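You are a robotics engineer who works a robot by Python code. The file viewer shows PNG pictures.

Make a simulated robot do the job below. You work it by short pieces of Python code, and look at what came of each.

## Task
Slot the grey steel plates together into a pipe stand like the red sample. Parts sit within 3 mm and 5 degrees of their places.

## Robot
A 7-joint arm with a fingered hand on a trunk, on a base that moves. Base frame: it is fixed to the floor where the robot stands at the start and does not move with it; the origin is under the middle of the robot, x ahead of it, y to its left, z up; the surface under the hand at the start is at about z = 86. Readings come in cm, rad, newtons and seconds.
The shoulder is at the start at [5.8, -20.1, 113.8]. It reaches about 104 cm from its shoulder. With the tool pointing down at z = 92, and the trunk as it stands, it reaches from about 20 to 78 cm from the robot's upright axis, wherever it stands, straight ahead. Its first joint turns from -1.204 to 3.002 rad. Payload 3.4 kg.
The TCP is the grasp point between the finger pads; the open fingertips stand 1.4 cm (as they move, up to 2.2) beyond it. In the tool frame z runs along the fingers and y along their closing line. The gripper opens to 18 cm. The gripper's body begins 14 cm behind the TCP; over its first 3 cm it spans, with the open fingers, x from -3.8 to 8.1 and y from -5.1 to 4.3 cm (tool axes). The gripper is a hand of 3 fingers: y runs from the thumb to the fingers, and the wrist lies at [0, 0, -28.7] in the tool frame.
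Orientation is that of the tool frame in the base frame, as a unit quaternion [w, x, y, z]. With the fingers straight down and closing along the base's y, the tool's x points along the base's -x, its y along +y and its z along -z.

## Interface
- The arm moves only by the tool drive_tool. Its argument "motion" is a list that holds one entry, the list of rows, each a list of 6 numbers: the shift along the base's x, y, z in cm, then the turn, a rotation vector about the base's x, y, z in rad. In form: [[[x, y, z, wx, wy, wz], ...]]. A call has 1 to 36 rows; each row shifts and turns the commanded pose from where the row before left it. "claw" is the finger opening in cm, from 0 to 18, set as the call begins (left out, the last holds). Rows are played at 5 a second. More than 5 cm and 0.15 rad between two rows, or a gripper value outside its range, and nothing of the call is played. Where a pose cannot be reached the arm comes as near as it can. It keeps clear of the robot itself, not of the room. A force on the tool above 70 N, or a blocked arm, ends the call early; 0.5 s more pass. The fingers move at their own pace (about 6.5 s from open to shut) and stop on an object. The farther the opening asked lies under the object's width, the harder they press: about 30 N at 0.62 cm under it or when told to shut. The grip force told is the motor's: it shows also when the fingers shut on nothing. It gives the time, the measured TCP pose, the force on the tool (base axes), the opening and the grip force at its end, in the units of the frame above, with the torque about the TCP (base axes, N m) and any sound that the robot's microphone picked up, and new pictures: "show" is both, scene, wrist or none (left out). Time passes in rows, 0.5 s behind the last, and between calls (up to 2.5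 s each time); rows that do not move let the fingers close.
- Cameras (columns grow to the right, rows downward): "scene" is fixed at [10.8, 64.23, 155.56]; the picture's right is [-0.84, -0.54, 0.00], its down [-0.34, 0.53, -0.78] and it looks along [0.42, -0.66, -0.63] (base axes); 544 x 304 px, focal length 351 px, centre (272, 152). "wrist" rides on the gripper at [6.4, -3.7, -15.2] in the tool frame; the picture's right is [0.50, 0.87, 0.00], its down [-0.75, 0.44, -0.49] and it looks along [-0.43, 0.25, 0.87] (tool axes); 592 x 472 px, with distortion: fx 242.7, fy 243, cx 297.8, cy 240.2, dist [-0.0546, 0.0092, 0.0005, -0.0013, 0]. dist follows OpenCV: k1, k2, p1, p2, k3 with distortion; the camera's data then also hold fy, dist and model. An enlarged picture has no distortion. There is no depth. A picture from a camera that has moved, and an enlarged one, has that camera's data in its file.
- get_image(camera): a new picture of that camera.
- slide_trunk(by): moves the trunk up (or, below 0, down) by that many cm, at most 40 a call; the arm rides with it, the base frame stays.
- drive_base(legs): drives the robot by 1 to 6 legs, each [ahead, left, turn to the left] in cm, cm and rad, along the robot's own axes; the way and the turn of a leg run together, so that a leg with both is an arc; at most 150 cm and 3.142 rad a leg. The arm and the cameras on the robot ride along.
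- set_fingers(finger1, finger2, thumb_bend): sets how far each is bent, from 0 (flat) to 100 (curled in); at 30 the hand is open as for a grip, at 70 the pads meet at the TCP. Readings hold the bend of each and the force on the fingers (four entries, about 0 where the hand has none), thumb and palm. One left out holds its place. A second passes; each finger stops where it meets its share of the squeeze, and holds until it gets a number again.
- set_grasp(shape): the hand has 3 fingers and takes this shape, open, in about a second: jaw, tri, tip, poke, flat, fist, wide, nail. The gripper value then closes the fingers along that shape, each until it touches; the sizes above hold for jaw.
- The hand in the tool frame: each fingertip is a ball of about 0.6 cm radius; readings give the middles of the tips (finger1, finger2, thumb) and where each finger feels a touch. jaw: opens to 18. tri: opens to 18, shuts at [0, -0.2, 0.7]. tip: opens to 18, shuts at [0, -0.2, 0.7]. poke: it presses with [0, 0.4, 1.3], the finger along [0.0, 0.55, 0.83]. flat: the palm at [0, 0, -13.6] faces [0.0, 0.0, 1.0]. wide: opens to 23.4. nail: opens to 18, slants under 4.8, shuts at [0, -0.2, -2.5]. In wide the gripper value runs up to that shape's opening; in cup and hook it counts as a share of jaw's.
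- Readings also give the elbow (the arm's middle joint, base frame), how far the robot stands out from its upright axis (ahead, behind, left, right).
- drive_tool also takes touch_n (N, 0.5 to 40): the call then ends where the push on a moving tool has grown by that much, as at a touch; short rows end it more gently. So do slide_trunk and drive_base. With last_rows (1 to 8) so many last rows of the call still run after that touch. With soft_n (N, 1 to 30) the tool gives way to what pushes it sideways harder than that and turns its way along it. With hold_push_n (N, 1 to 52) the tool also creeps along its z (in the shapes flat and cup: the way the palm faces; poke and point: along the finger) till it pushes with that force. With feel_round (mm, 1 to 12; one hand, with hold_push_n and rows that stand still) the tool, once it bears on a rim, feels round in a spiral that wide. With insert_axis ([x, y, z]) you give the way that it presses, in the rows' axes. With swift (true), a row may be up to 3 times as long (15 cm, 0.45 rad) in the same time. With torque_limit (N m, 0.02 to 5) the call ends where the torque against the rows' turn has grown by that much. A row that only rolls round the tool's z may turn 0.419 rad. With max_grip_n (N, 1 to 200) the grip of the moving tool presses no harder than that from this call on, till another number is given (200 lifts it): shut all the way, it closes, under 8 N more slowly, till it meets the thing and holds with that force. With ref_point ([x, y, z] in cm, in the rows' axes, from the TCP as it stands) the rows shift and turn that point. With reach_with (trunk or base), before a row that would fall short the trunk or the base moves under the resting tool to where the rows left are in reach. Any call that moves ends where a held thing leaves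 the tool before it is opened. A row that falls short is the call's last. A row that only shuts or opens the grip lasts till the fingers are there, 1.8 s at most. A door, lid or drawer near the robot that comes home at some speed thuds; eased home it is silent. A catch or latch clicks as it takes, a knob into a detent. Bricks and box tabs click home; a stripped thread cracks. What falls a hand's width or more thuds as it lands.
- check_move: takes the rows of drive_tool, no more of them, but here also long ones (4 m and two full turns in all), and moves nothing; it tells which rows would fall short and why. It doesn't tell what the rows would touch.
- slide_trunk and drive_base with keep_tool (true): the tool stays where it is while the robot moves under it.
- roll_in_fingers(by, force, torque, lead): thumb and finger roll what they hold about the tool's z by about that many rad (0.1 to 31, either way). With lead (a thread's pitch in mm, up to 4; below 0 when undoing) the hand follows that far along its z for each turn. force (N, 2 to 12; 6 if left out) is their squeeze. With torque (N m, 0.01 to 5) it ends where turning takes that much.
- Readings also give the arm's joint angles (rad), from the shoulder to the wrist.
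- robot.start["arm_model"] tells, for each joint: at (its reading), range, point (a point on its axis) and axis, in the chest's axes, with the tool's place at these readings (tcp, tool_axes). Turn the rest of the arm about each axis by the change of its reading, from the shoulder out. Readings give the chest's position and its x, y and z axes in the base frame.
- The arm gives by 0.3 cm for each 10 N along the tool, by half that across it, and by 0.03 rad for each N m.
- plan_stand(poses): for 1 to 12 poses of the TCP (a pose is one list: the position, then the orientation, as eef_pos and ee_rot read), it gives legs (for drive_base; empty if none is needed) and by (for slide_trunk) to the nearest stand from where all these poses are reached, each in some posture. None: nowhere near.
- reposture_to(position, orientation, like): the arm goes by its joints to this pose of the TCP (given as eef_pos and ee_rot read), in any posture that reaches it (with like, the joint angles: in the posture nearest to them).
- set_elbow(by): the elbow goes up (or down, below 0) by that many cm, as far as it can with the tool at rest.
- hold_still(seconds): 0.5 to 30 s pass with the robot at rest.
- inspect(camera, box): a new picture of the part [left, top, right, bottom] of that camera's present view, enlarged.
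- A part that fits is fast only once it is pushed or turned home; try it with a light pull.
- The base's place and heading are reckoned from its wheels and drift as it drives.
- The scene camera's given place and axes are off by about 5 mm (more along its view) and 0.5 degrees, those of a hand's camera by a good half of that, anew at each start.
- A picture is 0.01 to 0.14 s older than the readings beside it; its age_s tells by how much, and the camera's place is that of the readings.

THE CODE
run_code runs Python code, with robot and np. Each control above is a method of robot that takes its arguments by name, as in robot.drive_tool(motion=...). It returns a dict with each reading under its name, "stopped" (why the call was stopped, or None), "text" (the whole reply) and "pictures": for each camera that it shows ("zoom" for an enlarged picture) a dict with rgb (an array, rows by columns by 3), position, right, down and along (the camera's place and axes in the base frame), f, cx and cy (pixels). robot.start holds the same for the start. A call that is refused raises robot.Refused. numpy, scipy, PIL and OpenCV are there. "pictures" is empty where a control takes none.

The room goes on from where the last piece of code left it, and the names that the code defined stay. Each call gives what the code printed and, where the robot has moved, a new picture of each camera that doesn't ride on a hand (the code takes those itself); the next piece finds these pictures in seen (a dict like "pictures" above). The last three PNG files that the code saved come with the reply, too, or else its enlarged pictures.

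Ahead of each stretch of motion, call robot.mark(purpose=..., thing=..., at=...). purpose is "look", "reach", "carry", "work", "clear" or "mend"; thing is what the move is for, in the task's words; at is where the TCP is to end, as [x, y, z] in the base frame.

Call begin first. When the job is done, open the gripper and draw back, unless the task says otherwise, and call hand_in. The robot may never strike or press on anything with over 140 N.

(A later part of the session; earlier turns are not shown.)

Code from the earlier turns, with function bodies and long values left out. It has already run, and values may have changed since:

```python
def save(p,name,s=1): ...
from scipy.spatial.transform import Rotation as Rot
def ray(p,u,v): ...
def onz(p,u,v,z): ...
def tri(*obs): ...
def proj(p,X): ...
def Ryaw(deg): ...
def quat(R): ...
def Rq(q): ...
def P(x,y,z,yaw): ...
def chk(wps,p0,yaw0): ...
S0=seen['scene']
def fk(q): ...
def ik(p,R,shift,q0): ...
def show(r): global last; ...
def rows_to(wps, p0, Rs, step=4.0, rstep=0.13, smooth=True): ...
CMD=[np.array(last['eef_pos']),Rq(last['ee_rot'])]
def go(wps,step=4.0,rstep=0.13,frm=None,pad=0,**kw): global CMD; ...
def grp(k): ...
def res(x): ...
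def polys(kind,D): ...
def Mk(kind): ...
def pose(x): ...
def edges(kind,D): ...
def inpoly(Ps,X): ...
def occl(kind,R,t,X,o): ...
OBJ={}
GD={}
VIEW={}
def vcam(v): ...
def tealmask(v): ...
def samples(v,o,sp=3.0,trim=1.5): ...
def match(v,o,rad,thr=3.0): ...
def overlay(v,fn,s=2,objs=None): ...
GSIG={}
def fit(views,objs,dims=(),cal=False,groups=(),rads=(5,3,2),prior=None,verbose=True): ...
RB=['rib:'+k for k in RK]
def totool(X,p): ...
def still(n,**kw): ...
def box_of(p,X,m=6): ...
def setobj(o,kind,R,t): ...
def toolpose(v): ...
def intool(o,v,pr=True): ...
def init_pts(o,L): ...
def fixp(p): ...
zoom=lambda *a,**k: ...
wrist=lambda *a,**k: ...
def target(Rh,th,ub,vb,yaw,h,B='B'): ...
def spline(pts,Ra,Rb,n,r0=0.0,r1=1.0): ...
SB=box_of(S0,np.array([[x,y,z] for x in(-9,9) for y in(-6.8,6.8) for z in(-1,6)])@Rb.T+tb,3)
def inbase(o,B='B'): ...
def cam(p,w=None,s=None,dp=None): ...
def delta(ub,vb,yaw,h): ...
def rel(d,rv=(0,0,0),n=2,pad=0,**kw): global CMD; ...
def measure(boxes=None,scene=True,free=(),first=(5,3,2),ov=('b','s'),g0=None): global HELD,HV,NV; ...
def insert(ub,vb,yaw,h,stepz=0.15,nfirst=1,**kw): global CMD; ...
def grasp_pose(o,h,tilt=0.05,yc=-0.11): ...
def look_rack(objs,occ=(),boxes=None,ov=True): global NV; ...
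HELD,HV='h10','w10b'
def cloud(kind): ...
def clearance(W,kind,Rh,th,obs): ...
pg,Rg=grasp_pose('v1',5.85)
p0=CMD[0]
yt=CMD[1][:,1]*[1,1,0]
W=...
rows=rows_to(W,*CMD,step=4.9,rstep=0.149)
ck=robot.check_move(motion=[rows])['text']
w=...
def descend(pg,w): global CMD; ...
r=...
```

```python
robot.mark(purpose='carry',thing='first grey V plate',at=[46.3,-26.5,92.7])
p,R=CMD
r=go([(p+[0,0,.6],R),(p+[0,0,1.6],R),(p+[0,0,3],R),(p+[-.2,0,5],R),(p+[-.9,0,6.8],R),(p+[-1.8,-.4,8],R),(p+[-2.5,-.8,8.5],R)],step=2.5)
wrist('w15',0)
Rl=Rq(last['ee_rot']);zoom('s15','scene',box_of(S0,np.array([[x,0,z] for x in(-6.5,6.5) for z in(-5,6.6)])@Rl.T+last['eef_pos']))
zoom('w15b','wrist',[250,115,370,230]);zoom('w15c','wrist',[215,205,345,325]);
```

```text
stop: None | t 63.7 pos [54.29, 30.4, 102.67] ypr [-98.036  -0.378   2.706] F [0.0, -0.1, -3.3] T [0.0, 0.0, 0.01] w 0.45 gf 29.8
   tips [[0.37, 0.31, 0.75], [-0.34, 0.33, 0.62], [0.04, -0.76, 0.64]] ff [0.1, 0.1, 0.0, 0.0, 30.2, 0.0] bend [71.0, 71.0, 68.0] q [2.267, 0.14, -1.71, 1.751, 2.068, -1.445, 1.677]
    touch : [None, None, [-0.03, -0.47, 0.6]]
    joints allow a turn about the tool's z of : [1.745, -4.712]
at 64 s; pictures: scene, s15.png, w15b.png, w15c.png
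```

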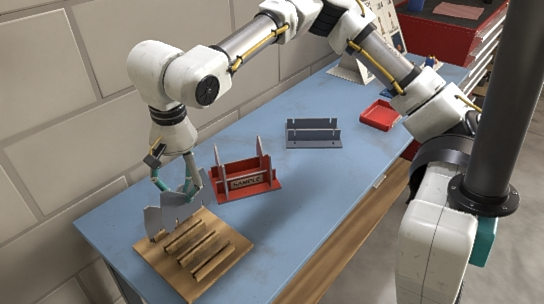

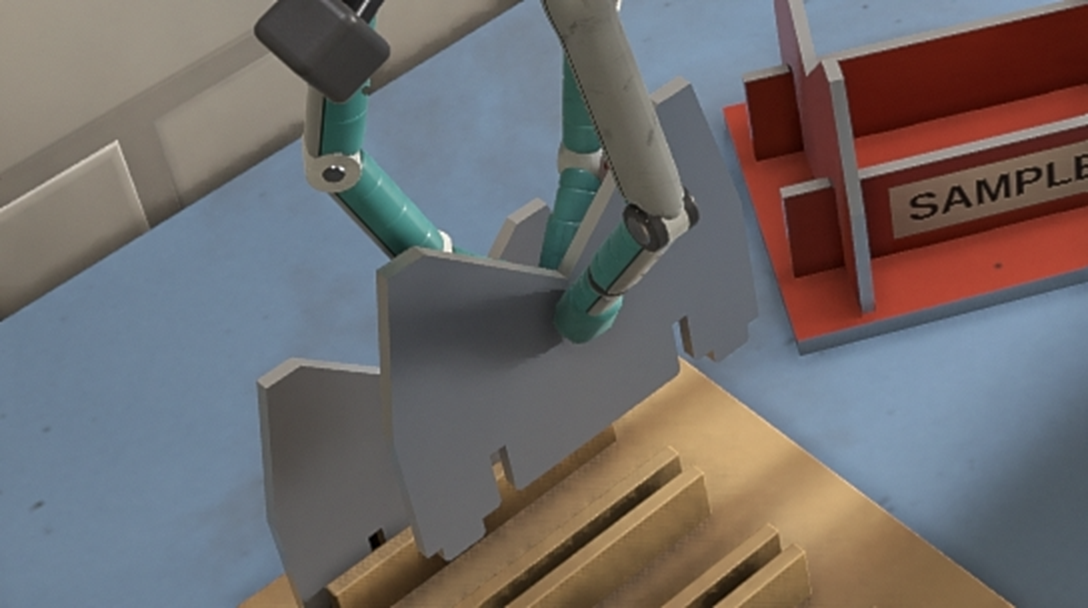

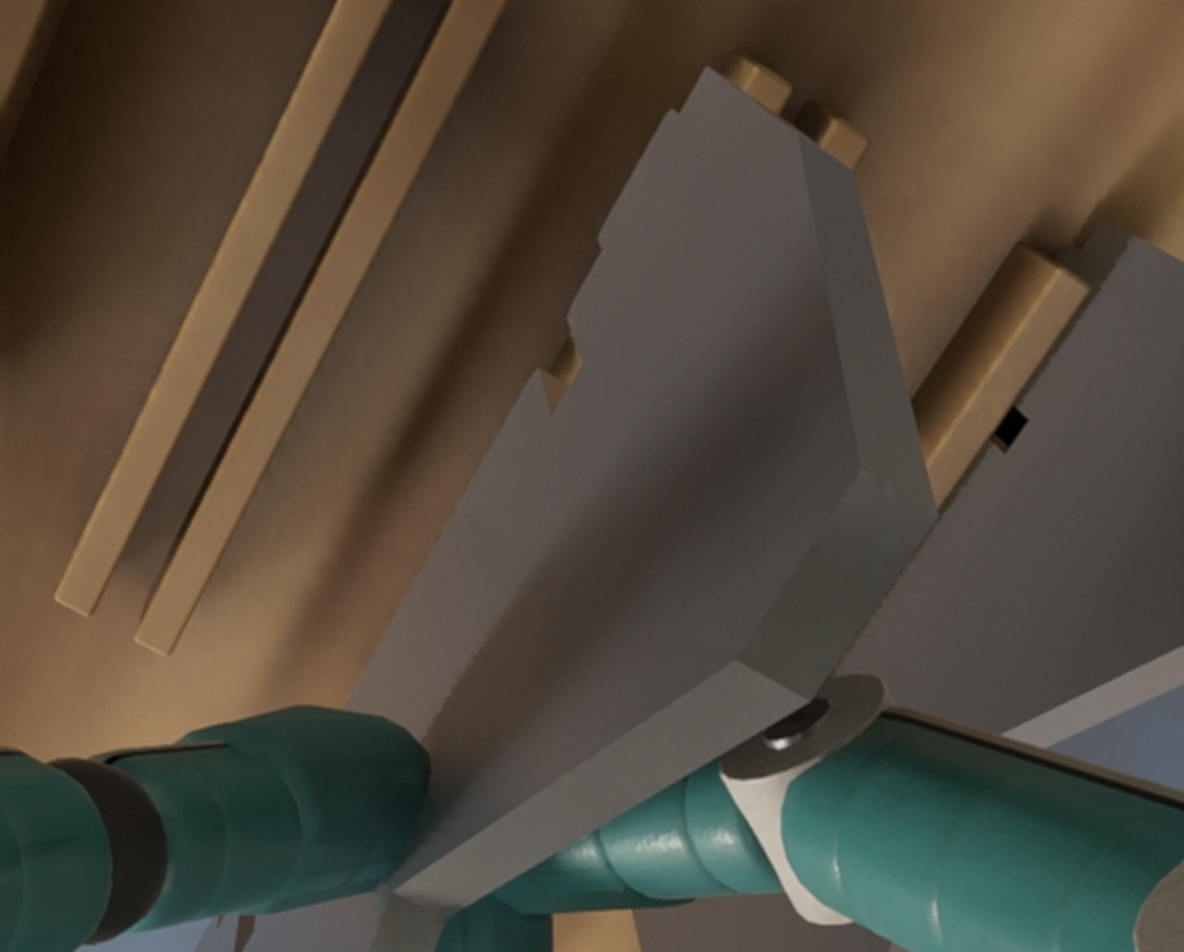

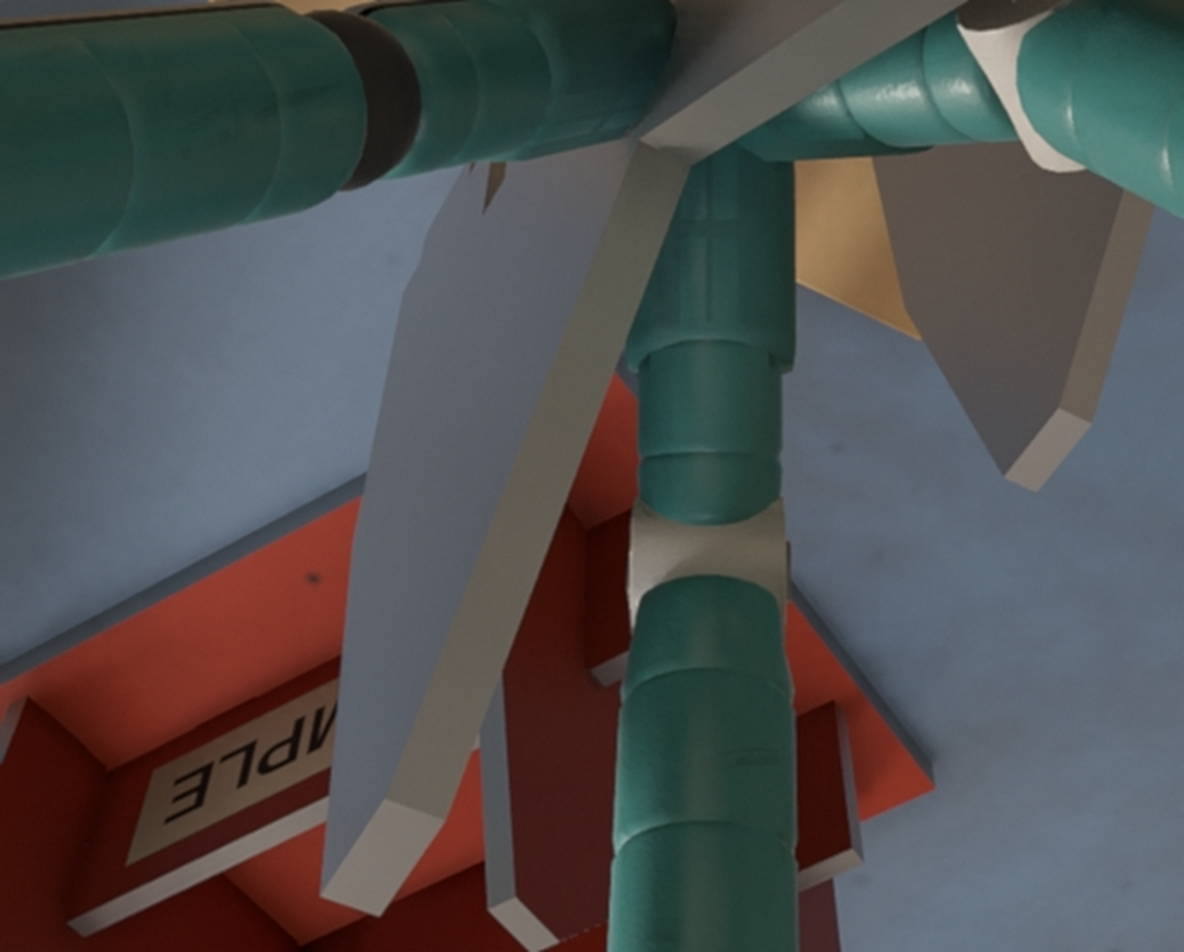

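```python
NV=15;GD[15]=GD[14].copy();GSIG[15]=GSIG[14]
VIEW['w15']=dict(g=15,objs=['v2'],occ=RB+['h15']);Rt_,tt_=toolpose('w15');setobj('h15','V',Rt_@np.diag([-1,1,-1.]),tt_+Rt_@[0,-.1,5.8])
fit(['w15'],[],groups=[15],rads=(4,3,2))
for v in ['w15b','w15c']: VIEW[v]=dict(g=15,objs=['h15','v2'],occ=RB)
GD['s15']=np.zeros(6);GSIG['s15']=np.r_[[.2]*3,[.001]*3];VIEW['s15']=dict(g='s15',objs=['h15','v2'],occ=RB)
init_pts('h15',[('w15b',(708,67),(-6.3,-.25,0)),('w15b',(938,516),(-5.2,.25,10.5)),('w15b',(737,660),(-4,-.25,10.5)),('w15b',(394,891),(0,-.25,6.5)),('w15c',(320,896),(5.2,-.25,10.5)),('w15c',(380,916),(5.2,.25,10.5)),('w15c',(405,290),(6.3,-.25,0))])
fit(['w15b','w15c','s15'],['h15'],dims=['v0','v1','vd','tab'],groups=[15,'s15'],rads=(4,3,2,1.5))
HELD,HV='h15','w15b';Rh,th=intool(HELD,HV)
pt,Rt=target(Rh,th,-6.2,0,-90,5.6);pt=pt-[0.2,0.3,0.1];print(pt,np.degrees(Rot.from_matrix(Rt@CMD[1].T).as_rotvec()))
W=spline([CMD[0],[46,20,103.5],[42.5,4,103],[44.5,-19,101],pt+[0,0.3,1.2],pt],CMD[1],Rt,30,0.08,0.9)
rows=rows_to(W,*CMD,step=4.9,rstep=0.149);ck=robot.check_move(motion=[rows])['text'];print(len(rows),ck)
m=list(clearance(W,'V',Rh,th,['v2','SV0','SV1','R1','R2']));print()
overlay('s15','a.png');overlay('w15b','b.png')
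```

```text
w15/v2:85,0.12
g 15 [-0.118  0.089  0.073] [ 0.006 -0.016  0.039]
init rms 0.27245389072793574
w15b/h15:364,0.13 w15b/v2:77,0.16 w15c/h15:262,0.14 w15c/v2:134,0.06 s15/h15:277,0.10 s15/v2:125,0.11
h15 [54.033 30.506 96.727] [-98.019   0.162  -0.053] sd [0.005 0.007 0.01 ] [0.027 0.031 0.038]
{'v0': 4.392, 'v1': 5.803, 'vd': 2.114, 'tab': 0.691}
g 15 [-0.116  0.074  0.075] [ 0.067 -0.035  0.078]
g s15 [-0.055  0.01  -0.021] [ 0.  0. -0.]
h15 in tool: origin [ 0.079 -0.477  5.81 ] u [-1.    -0.001  0.006] w [-0.006  0.049 -0.999]
[ 46.238 -26.771  98.25 ] [-0.368 -0.043 41.484]
30 every row is in reach
fingertips at the last pose, as now bent (base frame): [[46.3, -26.3, 97.8], [46.6, -26.8, 97.9], [45.5, -27.1, 97.8]]
v2 7.11 0; SV0 9.23 3; SV1 5.8 12; R1 1.16 29; R2 0.99 29;
at 64 s; pictures: scene, a.png, b.png
```

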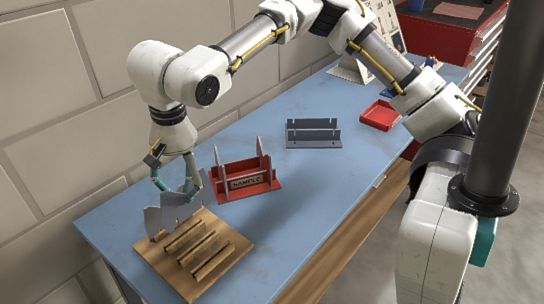

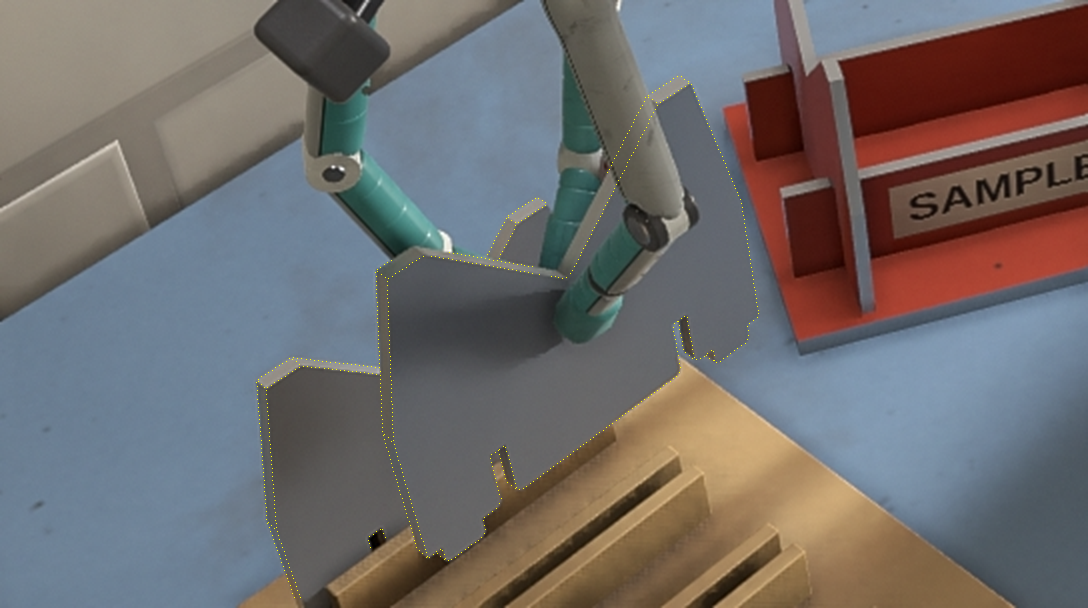

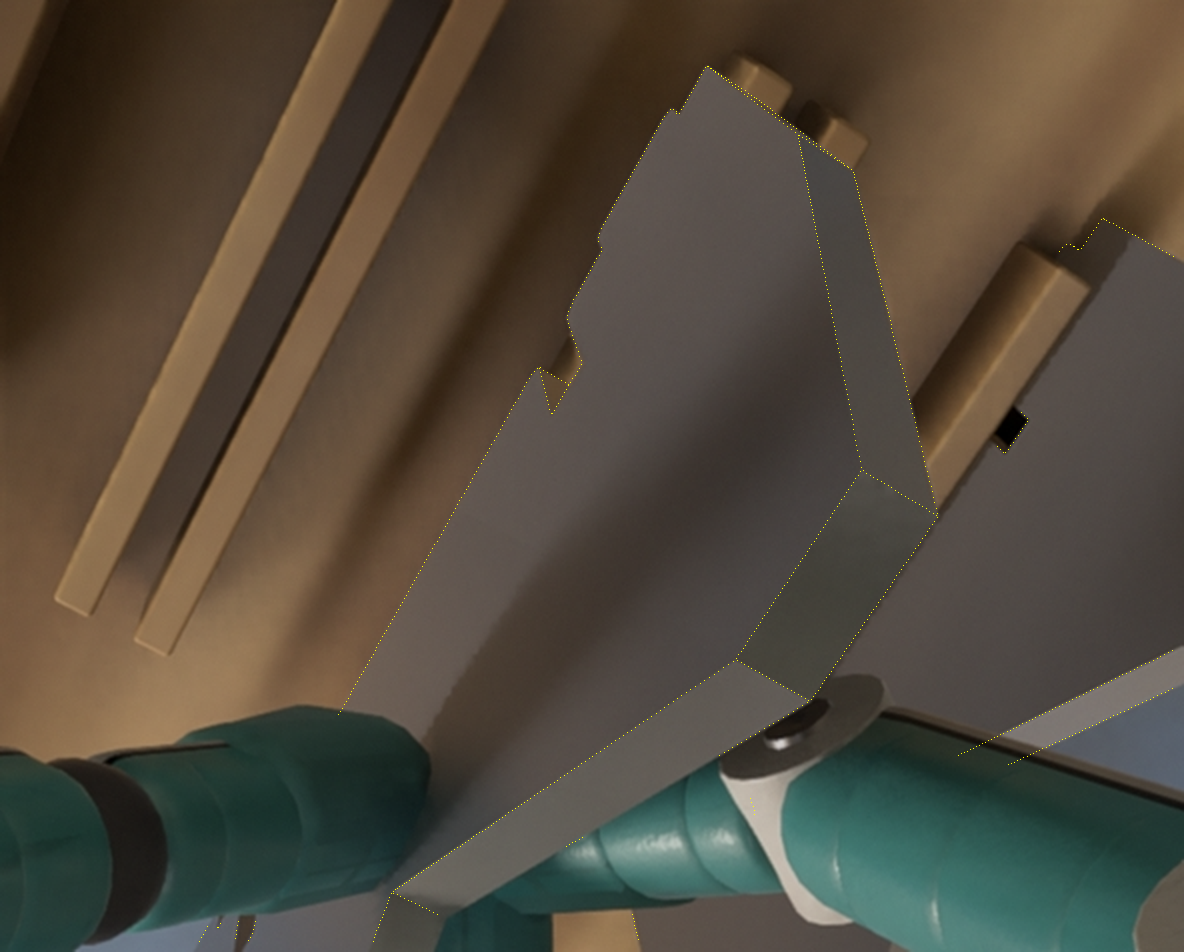

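```python
r=go(W,step=4.9,rstep=0.149,pad=1)
wrist('tmpw')
Rb,tb=pose(OBJ['B'])
SB=box_of(S0,np.array([[x,y,z] for x in(-9,9) for y in(-6.8,6.8) for z in(-1,13)])@Rb.T+tb,3)
VB1=dict(b=[250,100,385,230],c=[215,205,345,325],d=[340,140,480,270])
measure(boxes=VB1,g0=np.r_[.2,.1,.08,0,0,0],first=(6,4,2))
```

```text
stop: None | t 70.1 pos [46.24, -26.74, 98.39] ypr [-56.474  -0.538   2.63 ] F [0.5, 0.0, -5.1] T [0.01, 0.03, 0.01] w 0.45 gf 29.8
   tips [[0.37, 0.31, 0.75], [-0.34, 0.33, 0.62], [0.04, -0.76, 0.64]] ff [0.0, 0.0, 0.0, 0.1, 30.3, 0.0] bend [71.0, 71.0, 68.0] q [2.232, 1.541, -1.696, 2.197, 1.808, -1.845, 0.103]
    touch : [None, None, [0.03, -0.54, 0.61]]
    joints allow a turn about the tool's z of : [2.793, -2.967]
w16b/B:191,0.15 w16b/h16:340,0.11 w16b/R1:51,0.20 w16b/R2:167,0.14 w16c/B:28,0.48 w16c/h16:256,0.08 w16c/R1:57,0.42 w16d/B:137,0.19 w16d/h16:126,0.09 w16d/R1:140,0.29 w16d/R2:204,0.10 w16s/B:222,0.17 w16s/h16:184,0.14 w16s/R1:188,0.16 w16s/R2:232,0.15
h16 [ 46.406 -26.791  92.629] [-56.522   0.292  -0.554] sd [0.003 0.003 0.009] [0.013 0.027 0.029]
g 16 [ 0.202 -0.017 -0.019] [0.343 0.123 0.05 ]
g w16s [-0.01   0.02   0.023] [0. 0. 0.]
h16 in tool: origin [ 0.094 -0.509  5.816] u [-1.     0.     0.009] w [-0.009  0.056 -0.998]
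tcp [ 46.445 -26.701  98.482] cmd [ 46.238 -26.771  98.25 ] [-0.322  0.123 -0.017]
h16 in base [-6.213 -0.292  5.707] [-89.906   0.317  -0.593]
at 70 s; pictures: scene, tmpw.png, o_b.png, o_s.png
```

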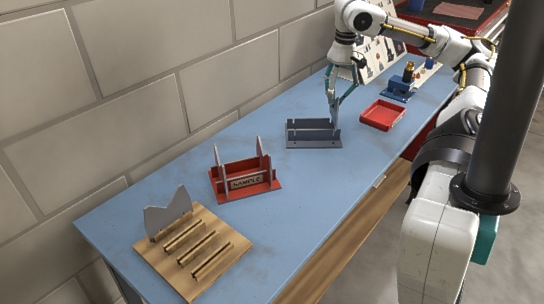

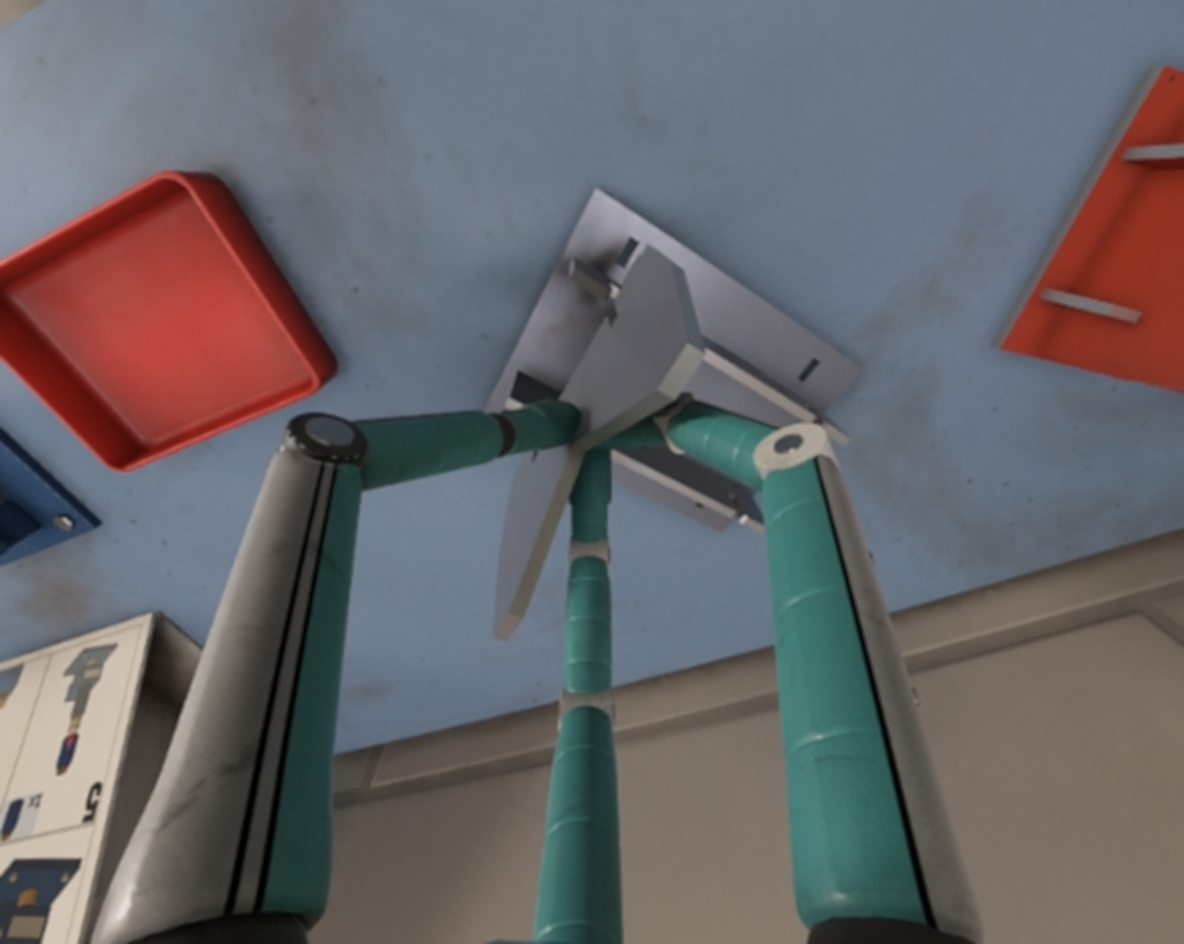

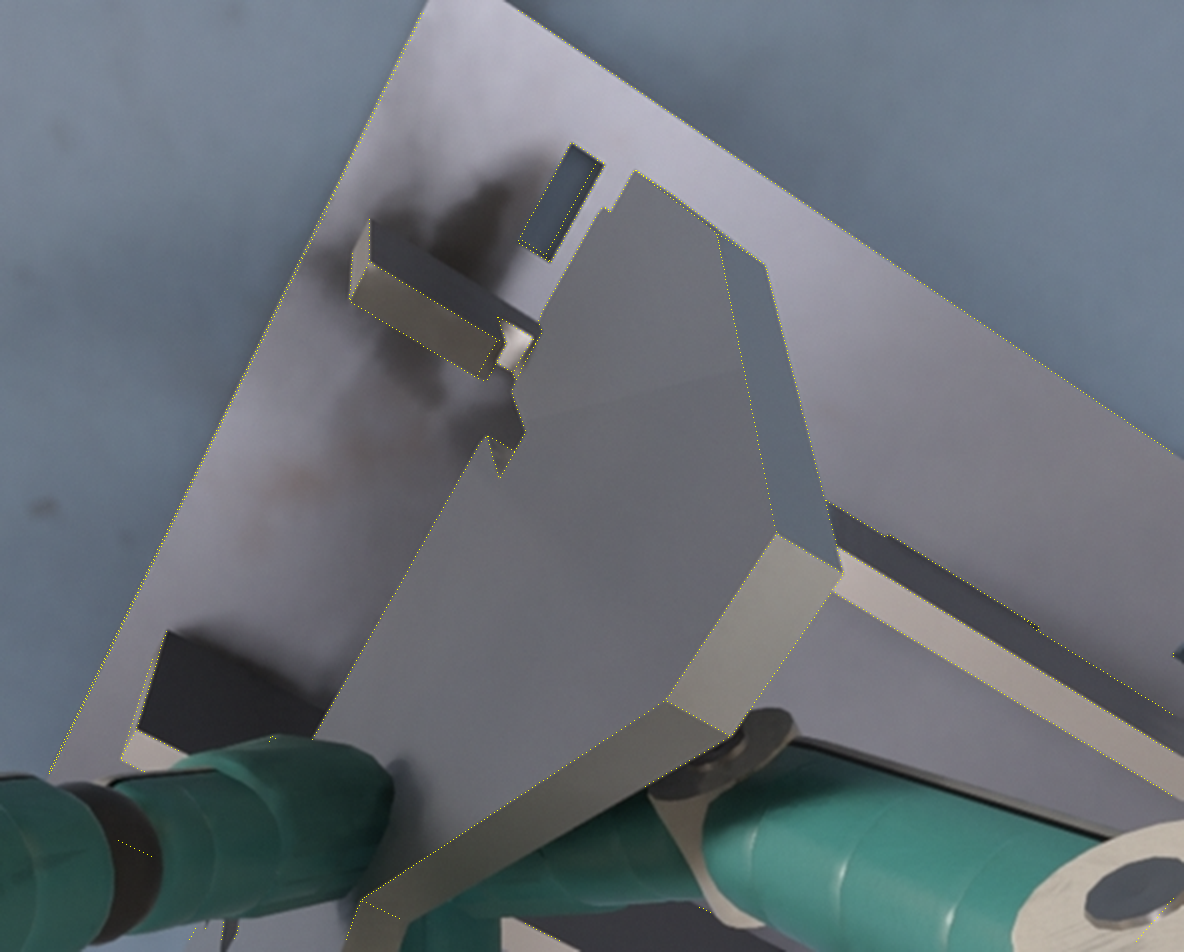

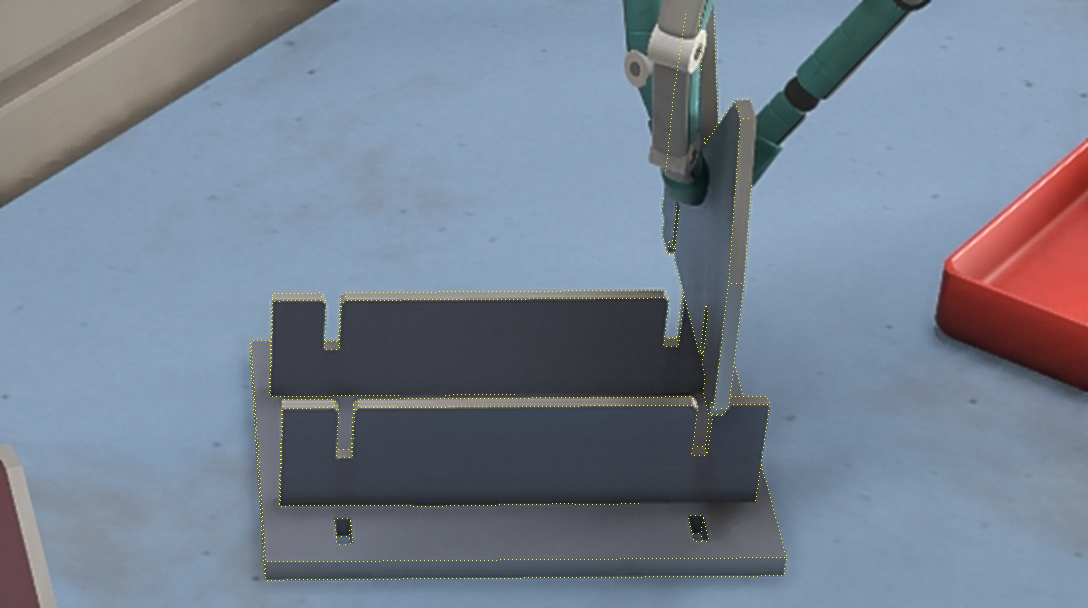

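```python
d,rv=delta(-6.2,0,-89.88,4.4);print(d,np.degrees(rv))
rel(d,rv,n=4)
measure(boxes=VB1,free=['R1','R2'])
```

```text
[-0.217  0.245 -1.304] [ 0.063 -0.67   0.025]
stop: None | t 71.3 pos [45.99, -26.54, 97.1] ypr [-56.527  -0.421   3.091] F [0.1, -0.4, -4.3] T [0.04, 0.01, 0.02] w 0.45 gf 29.5
   tips [[0.37, 0.31, 0.75], [-0.34, 0.33, 0.62], [0.04, -0.76, 0.64]] ff [0.1, 0.1, 0.0, 0.0, 30.2, 0.0] bend [71.0, 71.0, 68.0] q [2.21, 1.564, -1.707, 2.224, 1.787, -1.813, 0.103]
    touch : [None, None, [-0.04, -0.5, 0.55]]
    joints allow a turn about the tool's z of : [2.793, -2.967]
w17b/B:178,0.12 w17b/h17:337,0.12 w17b/R1:23,0.12 w17b/R2:163,0.13 w17c/B:23,0.04 w17c/h17:256,0.06 w17c/R1:42,0.15 w17d/B:128,0.09 w17d/h17:128,0.10 w17d/R1:98,0.12 w17d/R2:141,0.12 w17s/B:221,0.16 w17s/h17:185,0.12 w17s/R1:157,0.14 w17s/R2:208,0.13
h17 [ 46.155 -26.529  91.252] [-56.545   0.142  -0.097] sd [0.004 0.005 0.01 ] [0.019 0.047 0.034]
R1 [ 53.324 -25.934  86.927] [-146.628    0.019    0.154] sd [0.014 0.012 0.01 ] [0.076 0.097 0.199]
R2 [ 49.557 -20.33   86.929] [33.375 -0.032 -0.043] sd [0.005 0.004 0.007] [0.023 0.049 0.074]
g 17 [ 0.218 -0.029 -0.015] [0.038 0.092 0.028]
g w17s [-0.013  0.023  0.016] [0. 0. 0.]
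h17 in tool: origin [ 0.099 -0.511  5.817] u [-1.    0.    0.01] w [-0.01   0.056 -0.998]
R1 in base [ 0.031 -3.381 -0.001] [179.987  -0.021   0.13 ]
R2 in base [-0.031  3.371  0.004] [-0.009  0.008 -0.019]
tcp [ 46.13  -26.44   97.103] cmd [ 46.02  -26.526  96.945] [ 0.01   0.31  -0.053]
h17 in base [-6.28   0.065  4.329] [-89.929   0.166  -0.136]
at 71 s; pictures: scene, o_b.png, o_s.png
```

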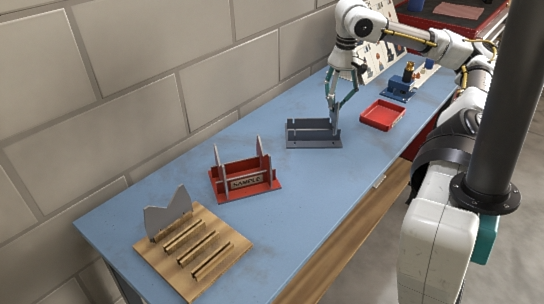

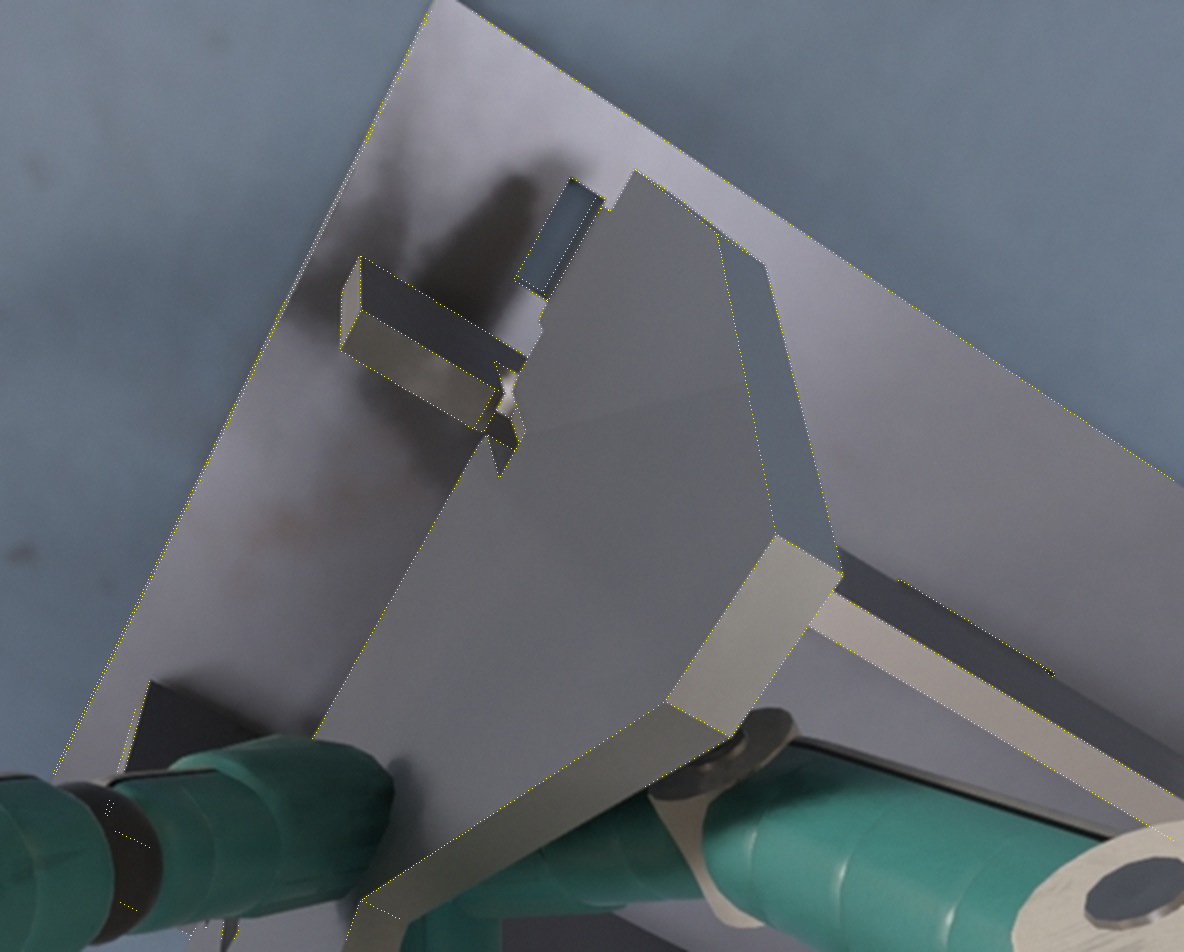

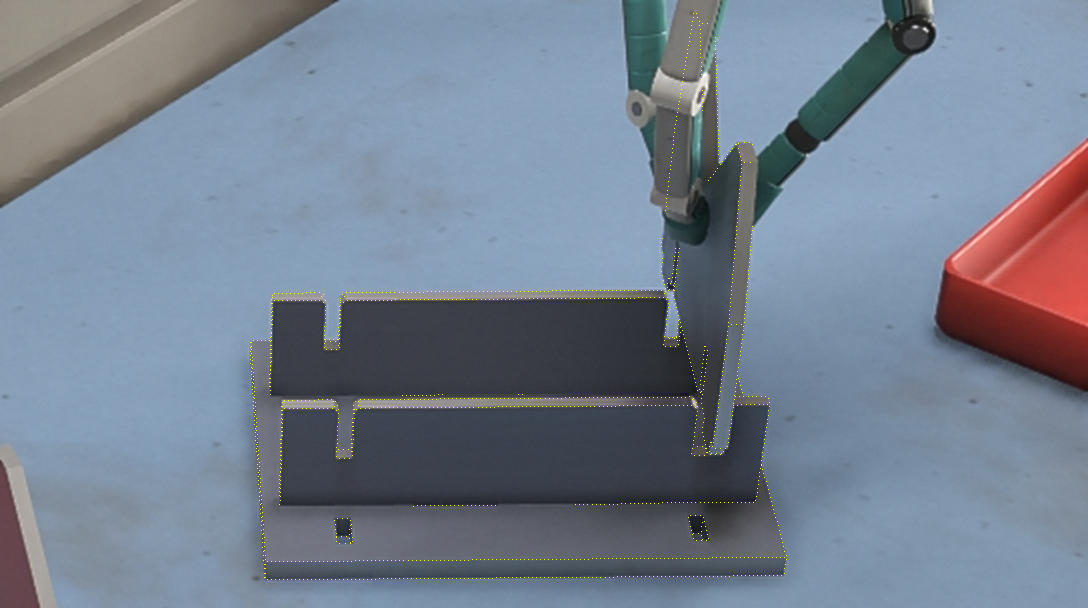

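```python
insert(-6.2,0,-89.88,0.95,stepz=0.25,touch_n=4)
measure(boxes=VB1)
```

```text
[ 0.084 -0.004 -3.379] [-0.063 -0.206  0.049]
stop: None | t 74.7 pos [46.15, -26.36, 93.79] ypr [-56.645  -0.86    3.718] F [-0.2, -0.1, -5.4] T [0.04, -0.01, 0.06] w 0.45 gf 29.5
   tips [[0.37, 0.31, 0.75], [-0.34, 0.33, 0.62], [0.04, -0.76, 0.64]] ff [0.0, 0.0, 0.0, 0.0, 30.5, 0.0] bend [71.0, 71.0, 68.0] q [2.147, 1.595, -1.737, 2.26, 1.716, -1.735, 0.094]
    touch : [None, None, [-0.03, -0.46, 0.56]]
    joints allow a turn about the tool's z of : [2.793, -2.967]
w18b/B:138,0.20 w18b/h18:297,0.18 w18b/R1:8,0.39 w18b/R2:160,0.15 w18c/B:41,0.09 w18c/h18:232,0.09 w18c/R1:89,0.14 w18d/B:127,0.09 w18d/h18:113,0.11 w18d/R1:8,0.19 w18d/R2:177,0.12 w18s/B:214,0.16 w18s/h18:148,0.24 w18s/R1:142,0.14 w18s/R2:191,0.14
h18 [ 46.294 -26.531  87.883] [-56.117  -0.641   0.125] sd [0.003 0.002 0.006] [0.014 0.025 0.026]
g 18 [0.208 0.032 0.048] [0.056 0.004 0.12 ]
g w18s [-0.016  0.022  0.018] [0. 0. 0.]
h18 in tool: origin [ 0.063 -0.545  5.811] u [-1.     0.006  0.003] w [-0.002  0.062 -0.998]
tcp [ 46.22  -26.454  93.669] cmd [ 46.104 -26.53   93.567] [ 0.055 -0.062 -0.101]
h18 in base [-6.166 -0.012  0.961] [-89.501  -0.617   0.086]
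at 75 s; pictures: scene, o_b.png, o_s.png
```

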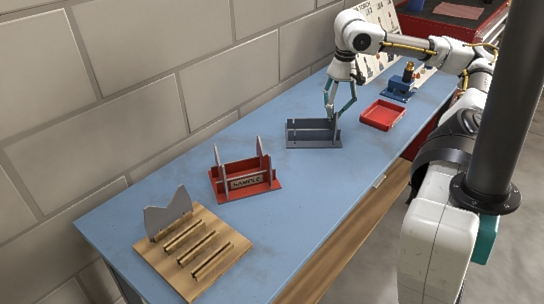

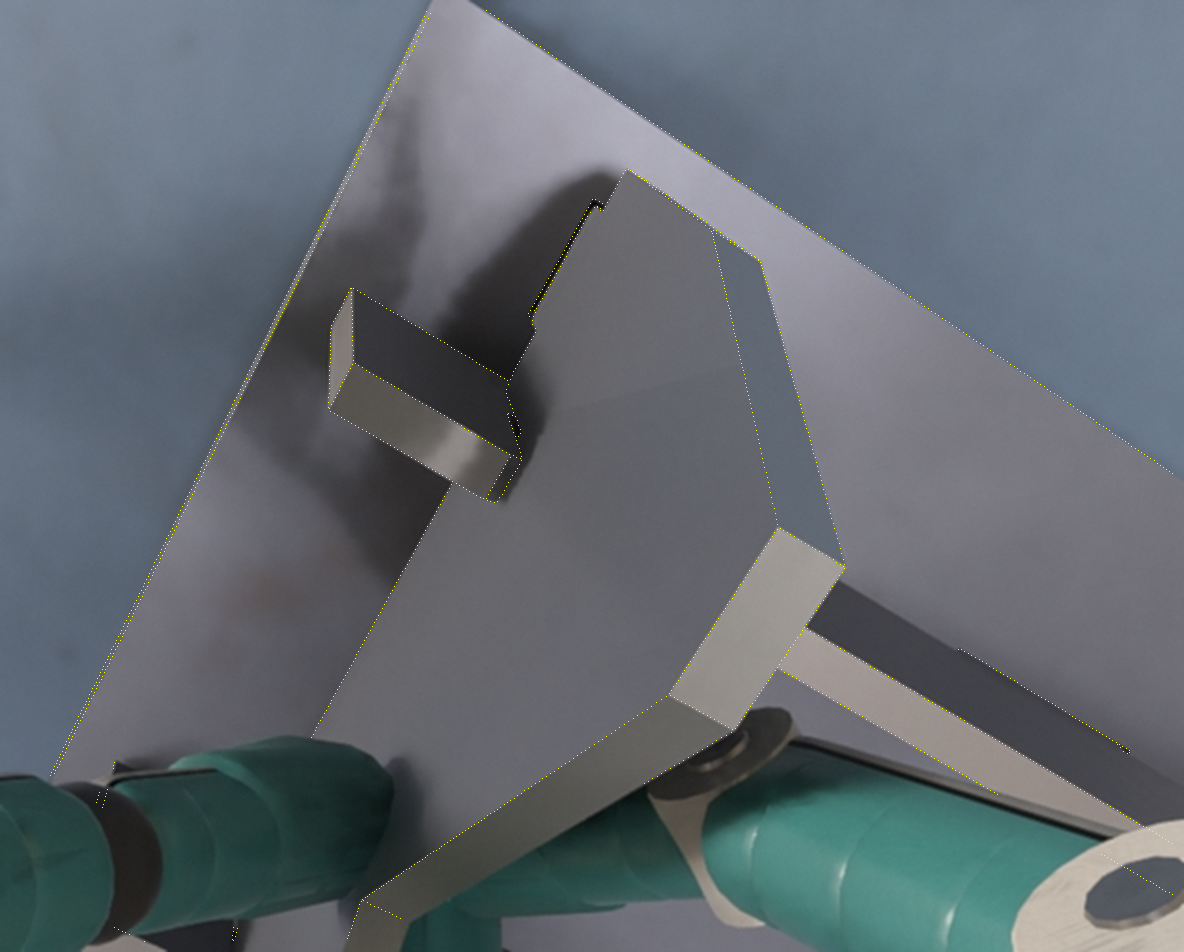

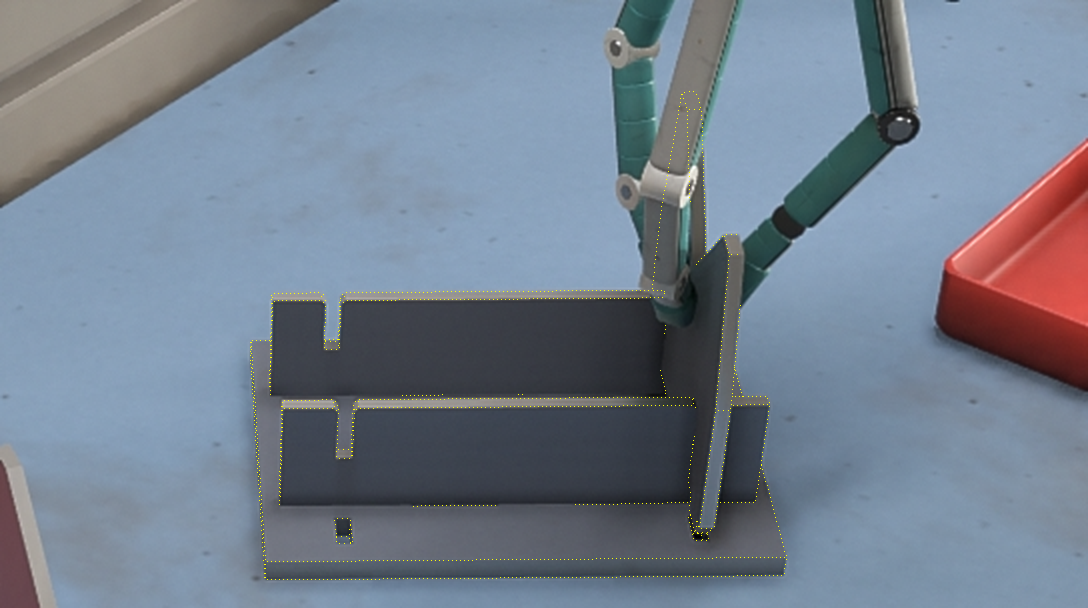

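```python
insert(-6.215,0,-89.95,-0.15,stepz=0.11,touch_n=6)
measure(boxes=VB1)
```

```text
[-0.004 -0.065 -1.111] [ 0.466  0.413 -0.449]
stop: None | t 77.0 pos [46.04, -26.55, 92.78] ypr [-57.142  -0.387   3.603] F [-0.3, 0.1, -3.6] T [0.0, 0.0, -0.02] w 0.45 gf 30.3
   tips [[0.37, 0.31, 0.75], [-0.34, 0.33, 0.62], [0.04, -0.76, 0.64]] ff [0.1, 0.0, 0.0, 0.1, 30.7, 0.1] bend [71.0, 71.0, 68.0] q [2.128, 1.599, -1.747, 2.255, 1.705, -1.714, 0.094]
    touch : [None, None, [0.06, -0.53, 0.6]]
    joints allow a turn about the tool's z of : [2.793, -2.967]
w19b/B:132,0.15 w19b/h19:239,0.18 w19b/R1:1,0.01 w19b/R2:155,0.14 w19c/B:42,0.11 w19c/h19:216,0.08 w19c/R1:111,0.16 w19d/B:125,0.09 w19d/h19:115,0.11 w19d/R1:1,0.19 w19d/R2:194,0.09 w19s/B:209,0.17 w19s/h19:133,0.19 w19s/R1:141,0.14 w19s/R2:192,0.14
h19 [ 46.275 -26.528  86.898] [-56.452   0.011   0.121] sd [0.005 0.003 0.006] [0.015 0.026 0.029]
g 19 [ 0.244 -0.049 -0.05 ] [0.155 0.019 0.143]
g w19s [-0.017  0.026  0.021] [0. 0. 0.]
h19 in tool: origin [ 0.067 -0.54   5.812] u [-1.     0.009  0.004] w [-0.003  0.061 -0.998]
tcp [ 46.202 -26.428  92.782] cmd [ 46.101 -26.596  92.455] [-0.016 -0.121 -0.161]
h19 in base [-6.181  0.001 -0.024] [-89.836   0.035   0.082]
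at 77 s; pictures: scene, o_b.png, o_s.png
```

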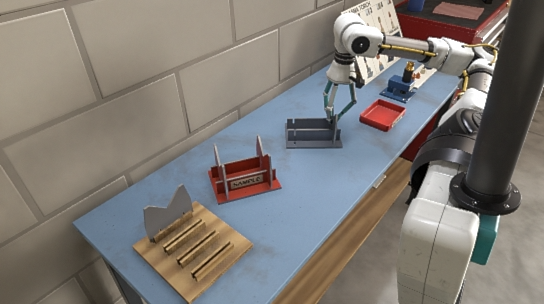

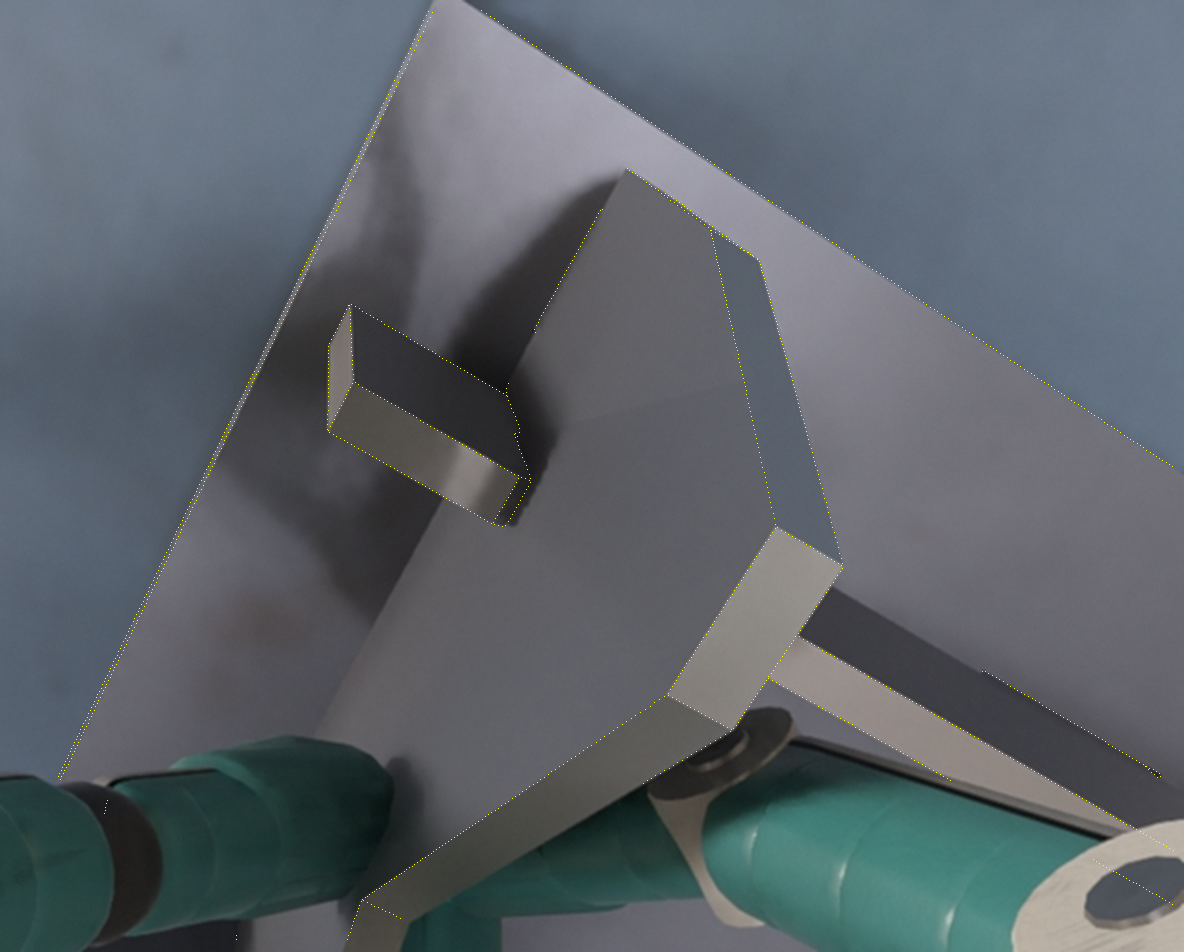

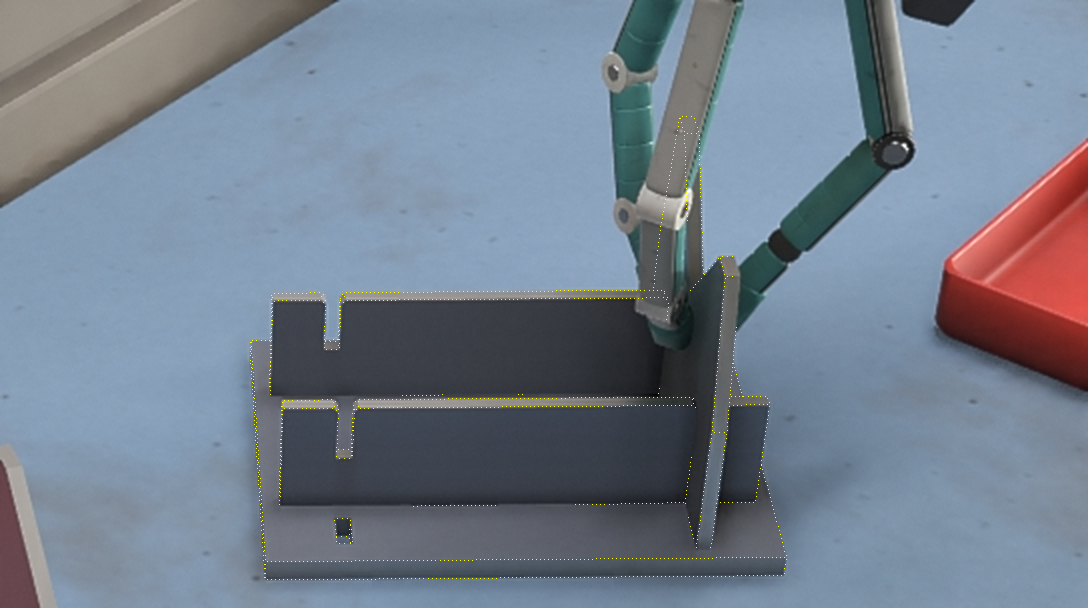

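```python
setobj('V1','V',*pose(OBJ[HELD]));PLACED=['R1','R2','V1']
pg,Rg=grasp_pose('v2',5.85)
p0=CMD[0];yt=CMD[1][:,1]*[1,1,0];off=np.array([0.15,-0.22,0])
W=spline([p0,p0+[0,0,1.5]+0.35*yt,p0+[0,0,6.5]+0.9*yt,[50,-14,102.5],[54,5,103.5],[59,24,103],pg+off+[-0.1,-0.5,7],pg+off+[0,0,3.5]],CMD[1],Rg,32,0.14,0.75)
rows=rows_to(W,*CMD,step=4.9,rstep=0.149);print(len(rows));ck=robot.check_move(motion=[rows])['text'];print(ck)
if ck.startswith('every'):
    robot.mark(purpose='clear',thing='first grey V plate',at=[float(v) for v in CMD[0]+[0,0,6.5]])
    still(1,claw=2.6)
    robot.mark(purpose='reach',thing='second grey V plate in the rack',at=[float(v) for v in pg])
    r=go(W,step=4.9,rstep=0.149)
    w=look_rack(['v2'],boxes=dict(b=[250,105,370,225],c=[215,195,335,305]))
    zoom('tmp','scene',SB)
```

```text
32
every row is in reach
fingertips at the last pose, as now bent (base frame): [[62.1, 30.6, 96.9], [62.0, 30.1, 97.0], [61.0, 30.5, 97.0]]
stop: None | t 78.4 pos [46.09, -26.37, 92.7] ypr [-57.142  -0.387   3.603] F [0.0, 0.0, -0.4] T [0.02, -0.02, -0.02] w 2.55 gf 0.0
   tips [[1.57, 0.99, 0.74], [-1.65, 1.0, 0.69], [0.06, -1.85, 0.69]] ff [0.0, 0.1, 0.0, 0.0, 0.0, 0.0] bend [64.0, 64.0, 64.0] q [2.124, 1.599, -1.747, 2.255, 1.703, -1.71, 0.094]
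    mean force : [0.1, -0.09, -0.47]
    joints allow a turn about the tool's z of : [2.793, -2.967]
stop: None | t 85.2 pos [61.76, 30.33, 97.66] ypr [-98.121  -0.29    2.783] F [-0.6, -0.4, 0.5] T [-0.01, 0.03, 0.01] w 2.56 gf 0.0
   tips [[1.66, 0.98, 0.74], [-1.65, 1.0, 0.69], [0.06, -1.85, 0.69]] ff [0.0, 0.0, 0.0, 0.0, 0.1, 0.0] bend [64.0, 64.0, 64.0] q [2.121, 0.093, -1.747, 1.553, 1.943, -1.459, 1.543]
    joints allow a turn about the tool's z of : [1.92, -4.538]
w20b/v2:301,0.12 w20c/v2:166,0.07
g 20 [-0.174  0.112  0.015] [0.172 0.012 0.146]
true tcp [61.733 30.486 97.718] cmd [61.762 30.331 97.416]
at 85 s; pictures: scene, w20.png, o_b.png, tmp.png
```

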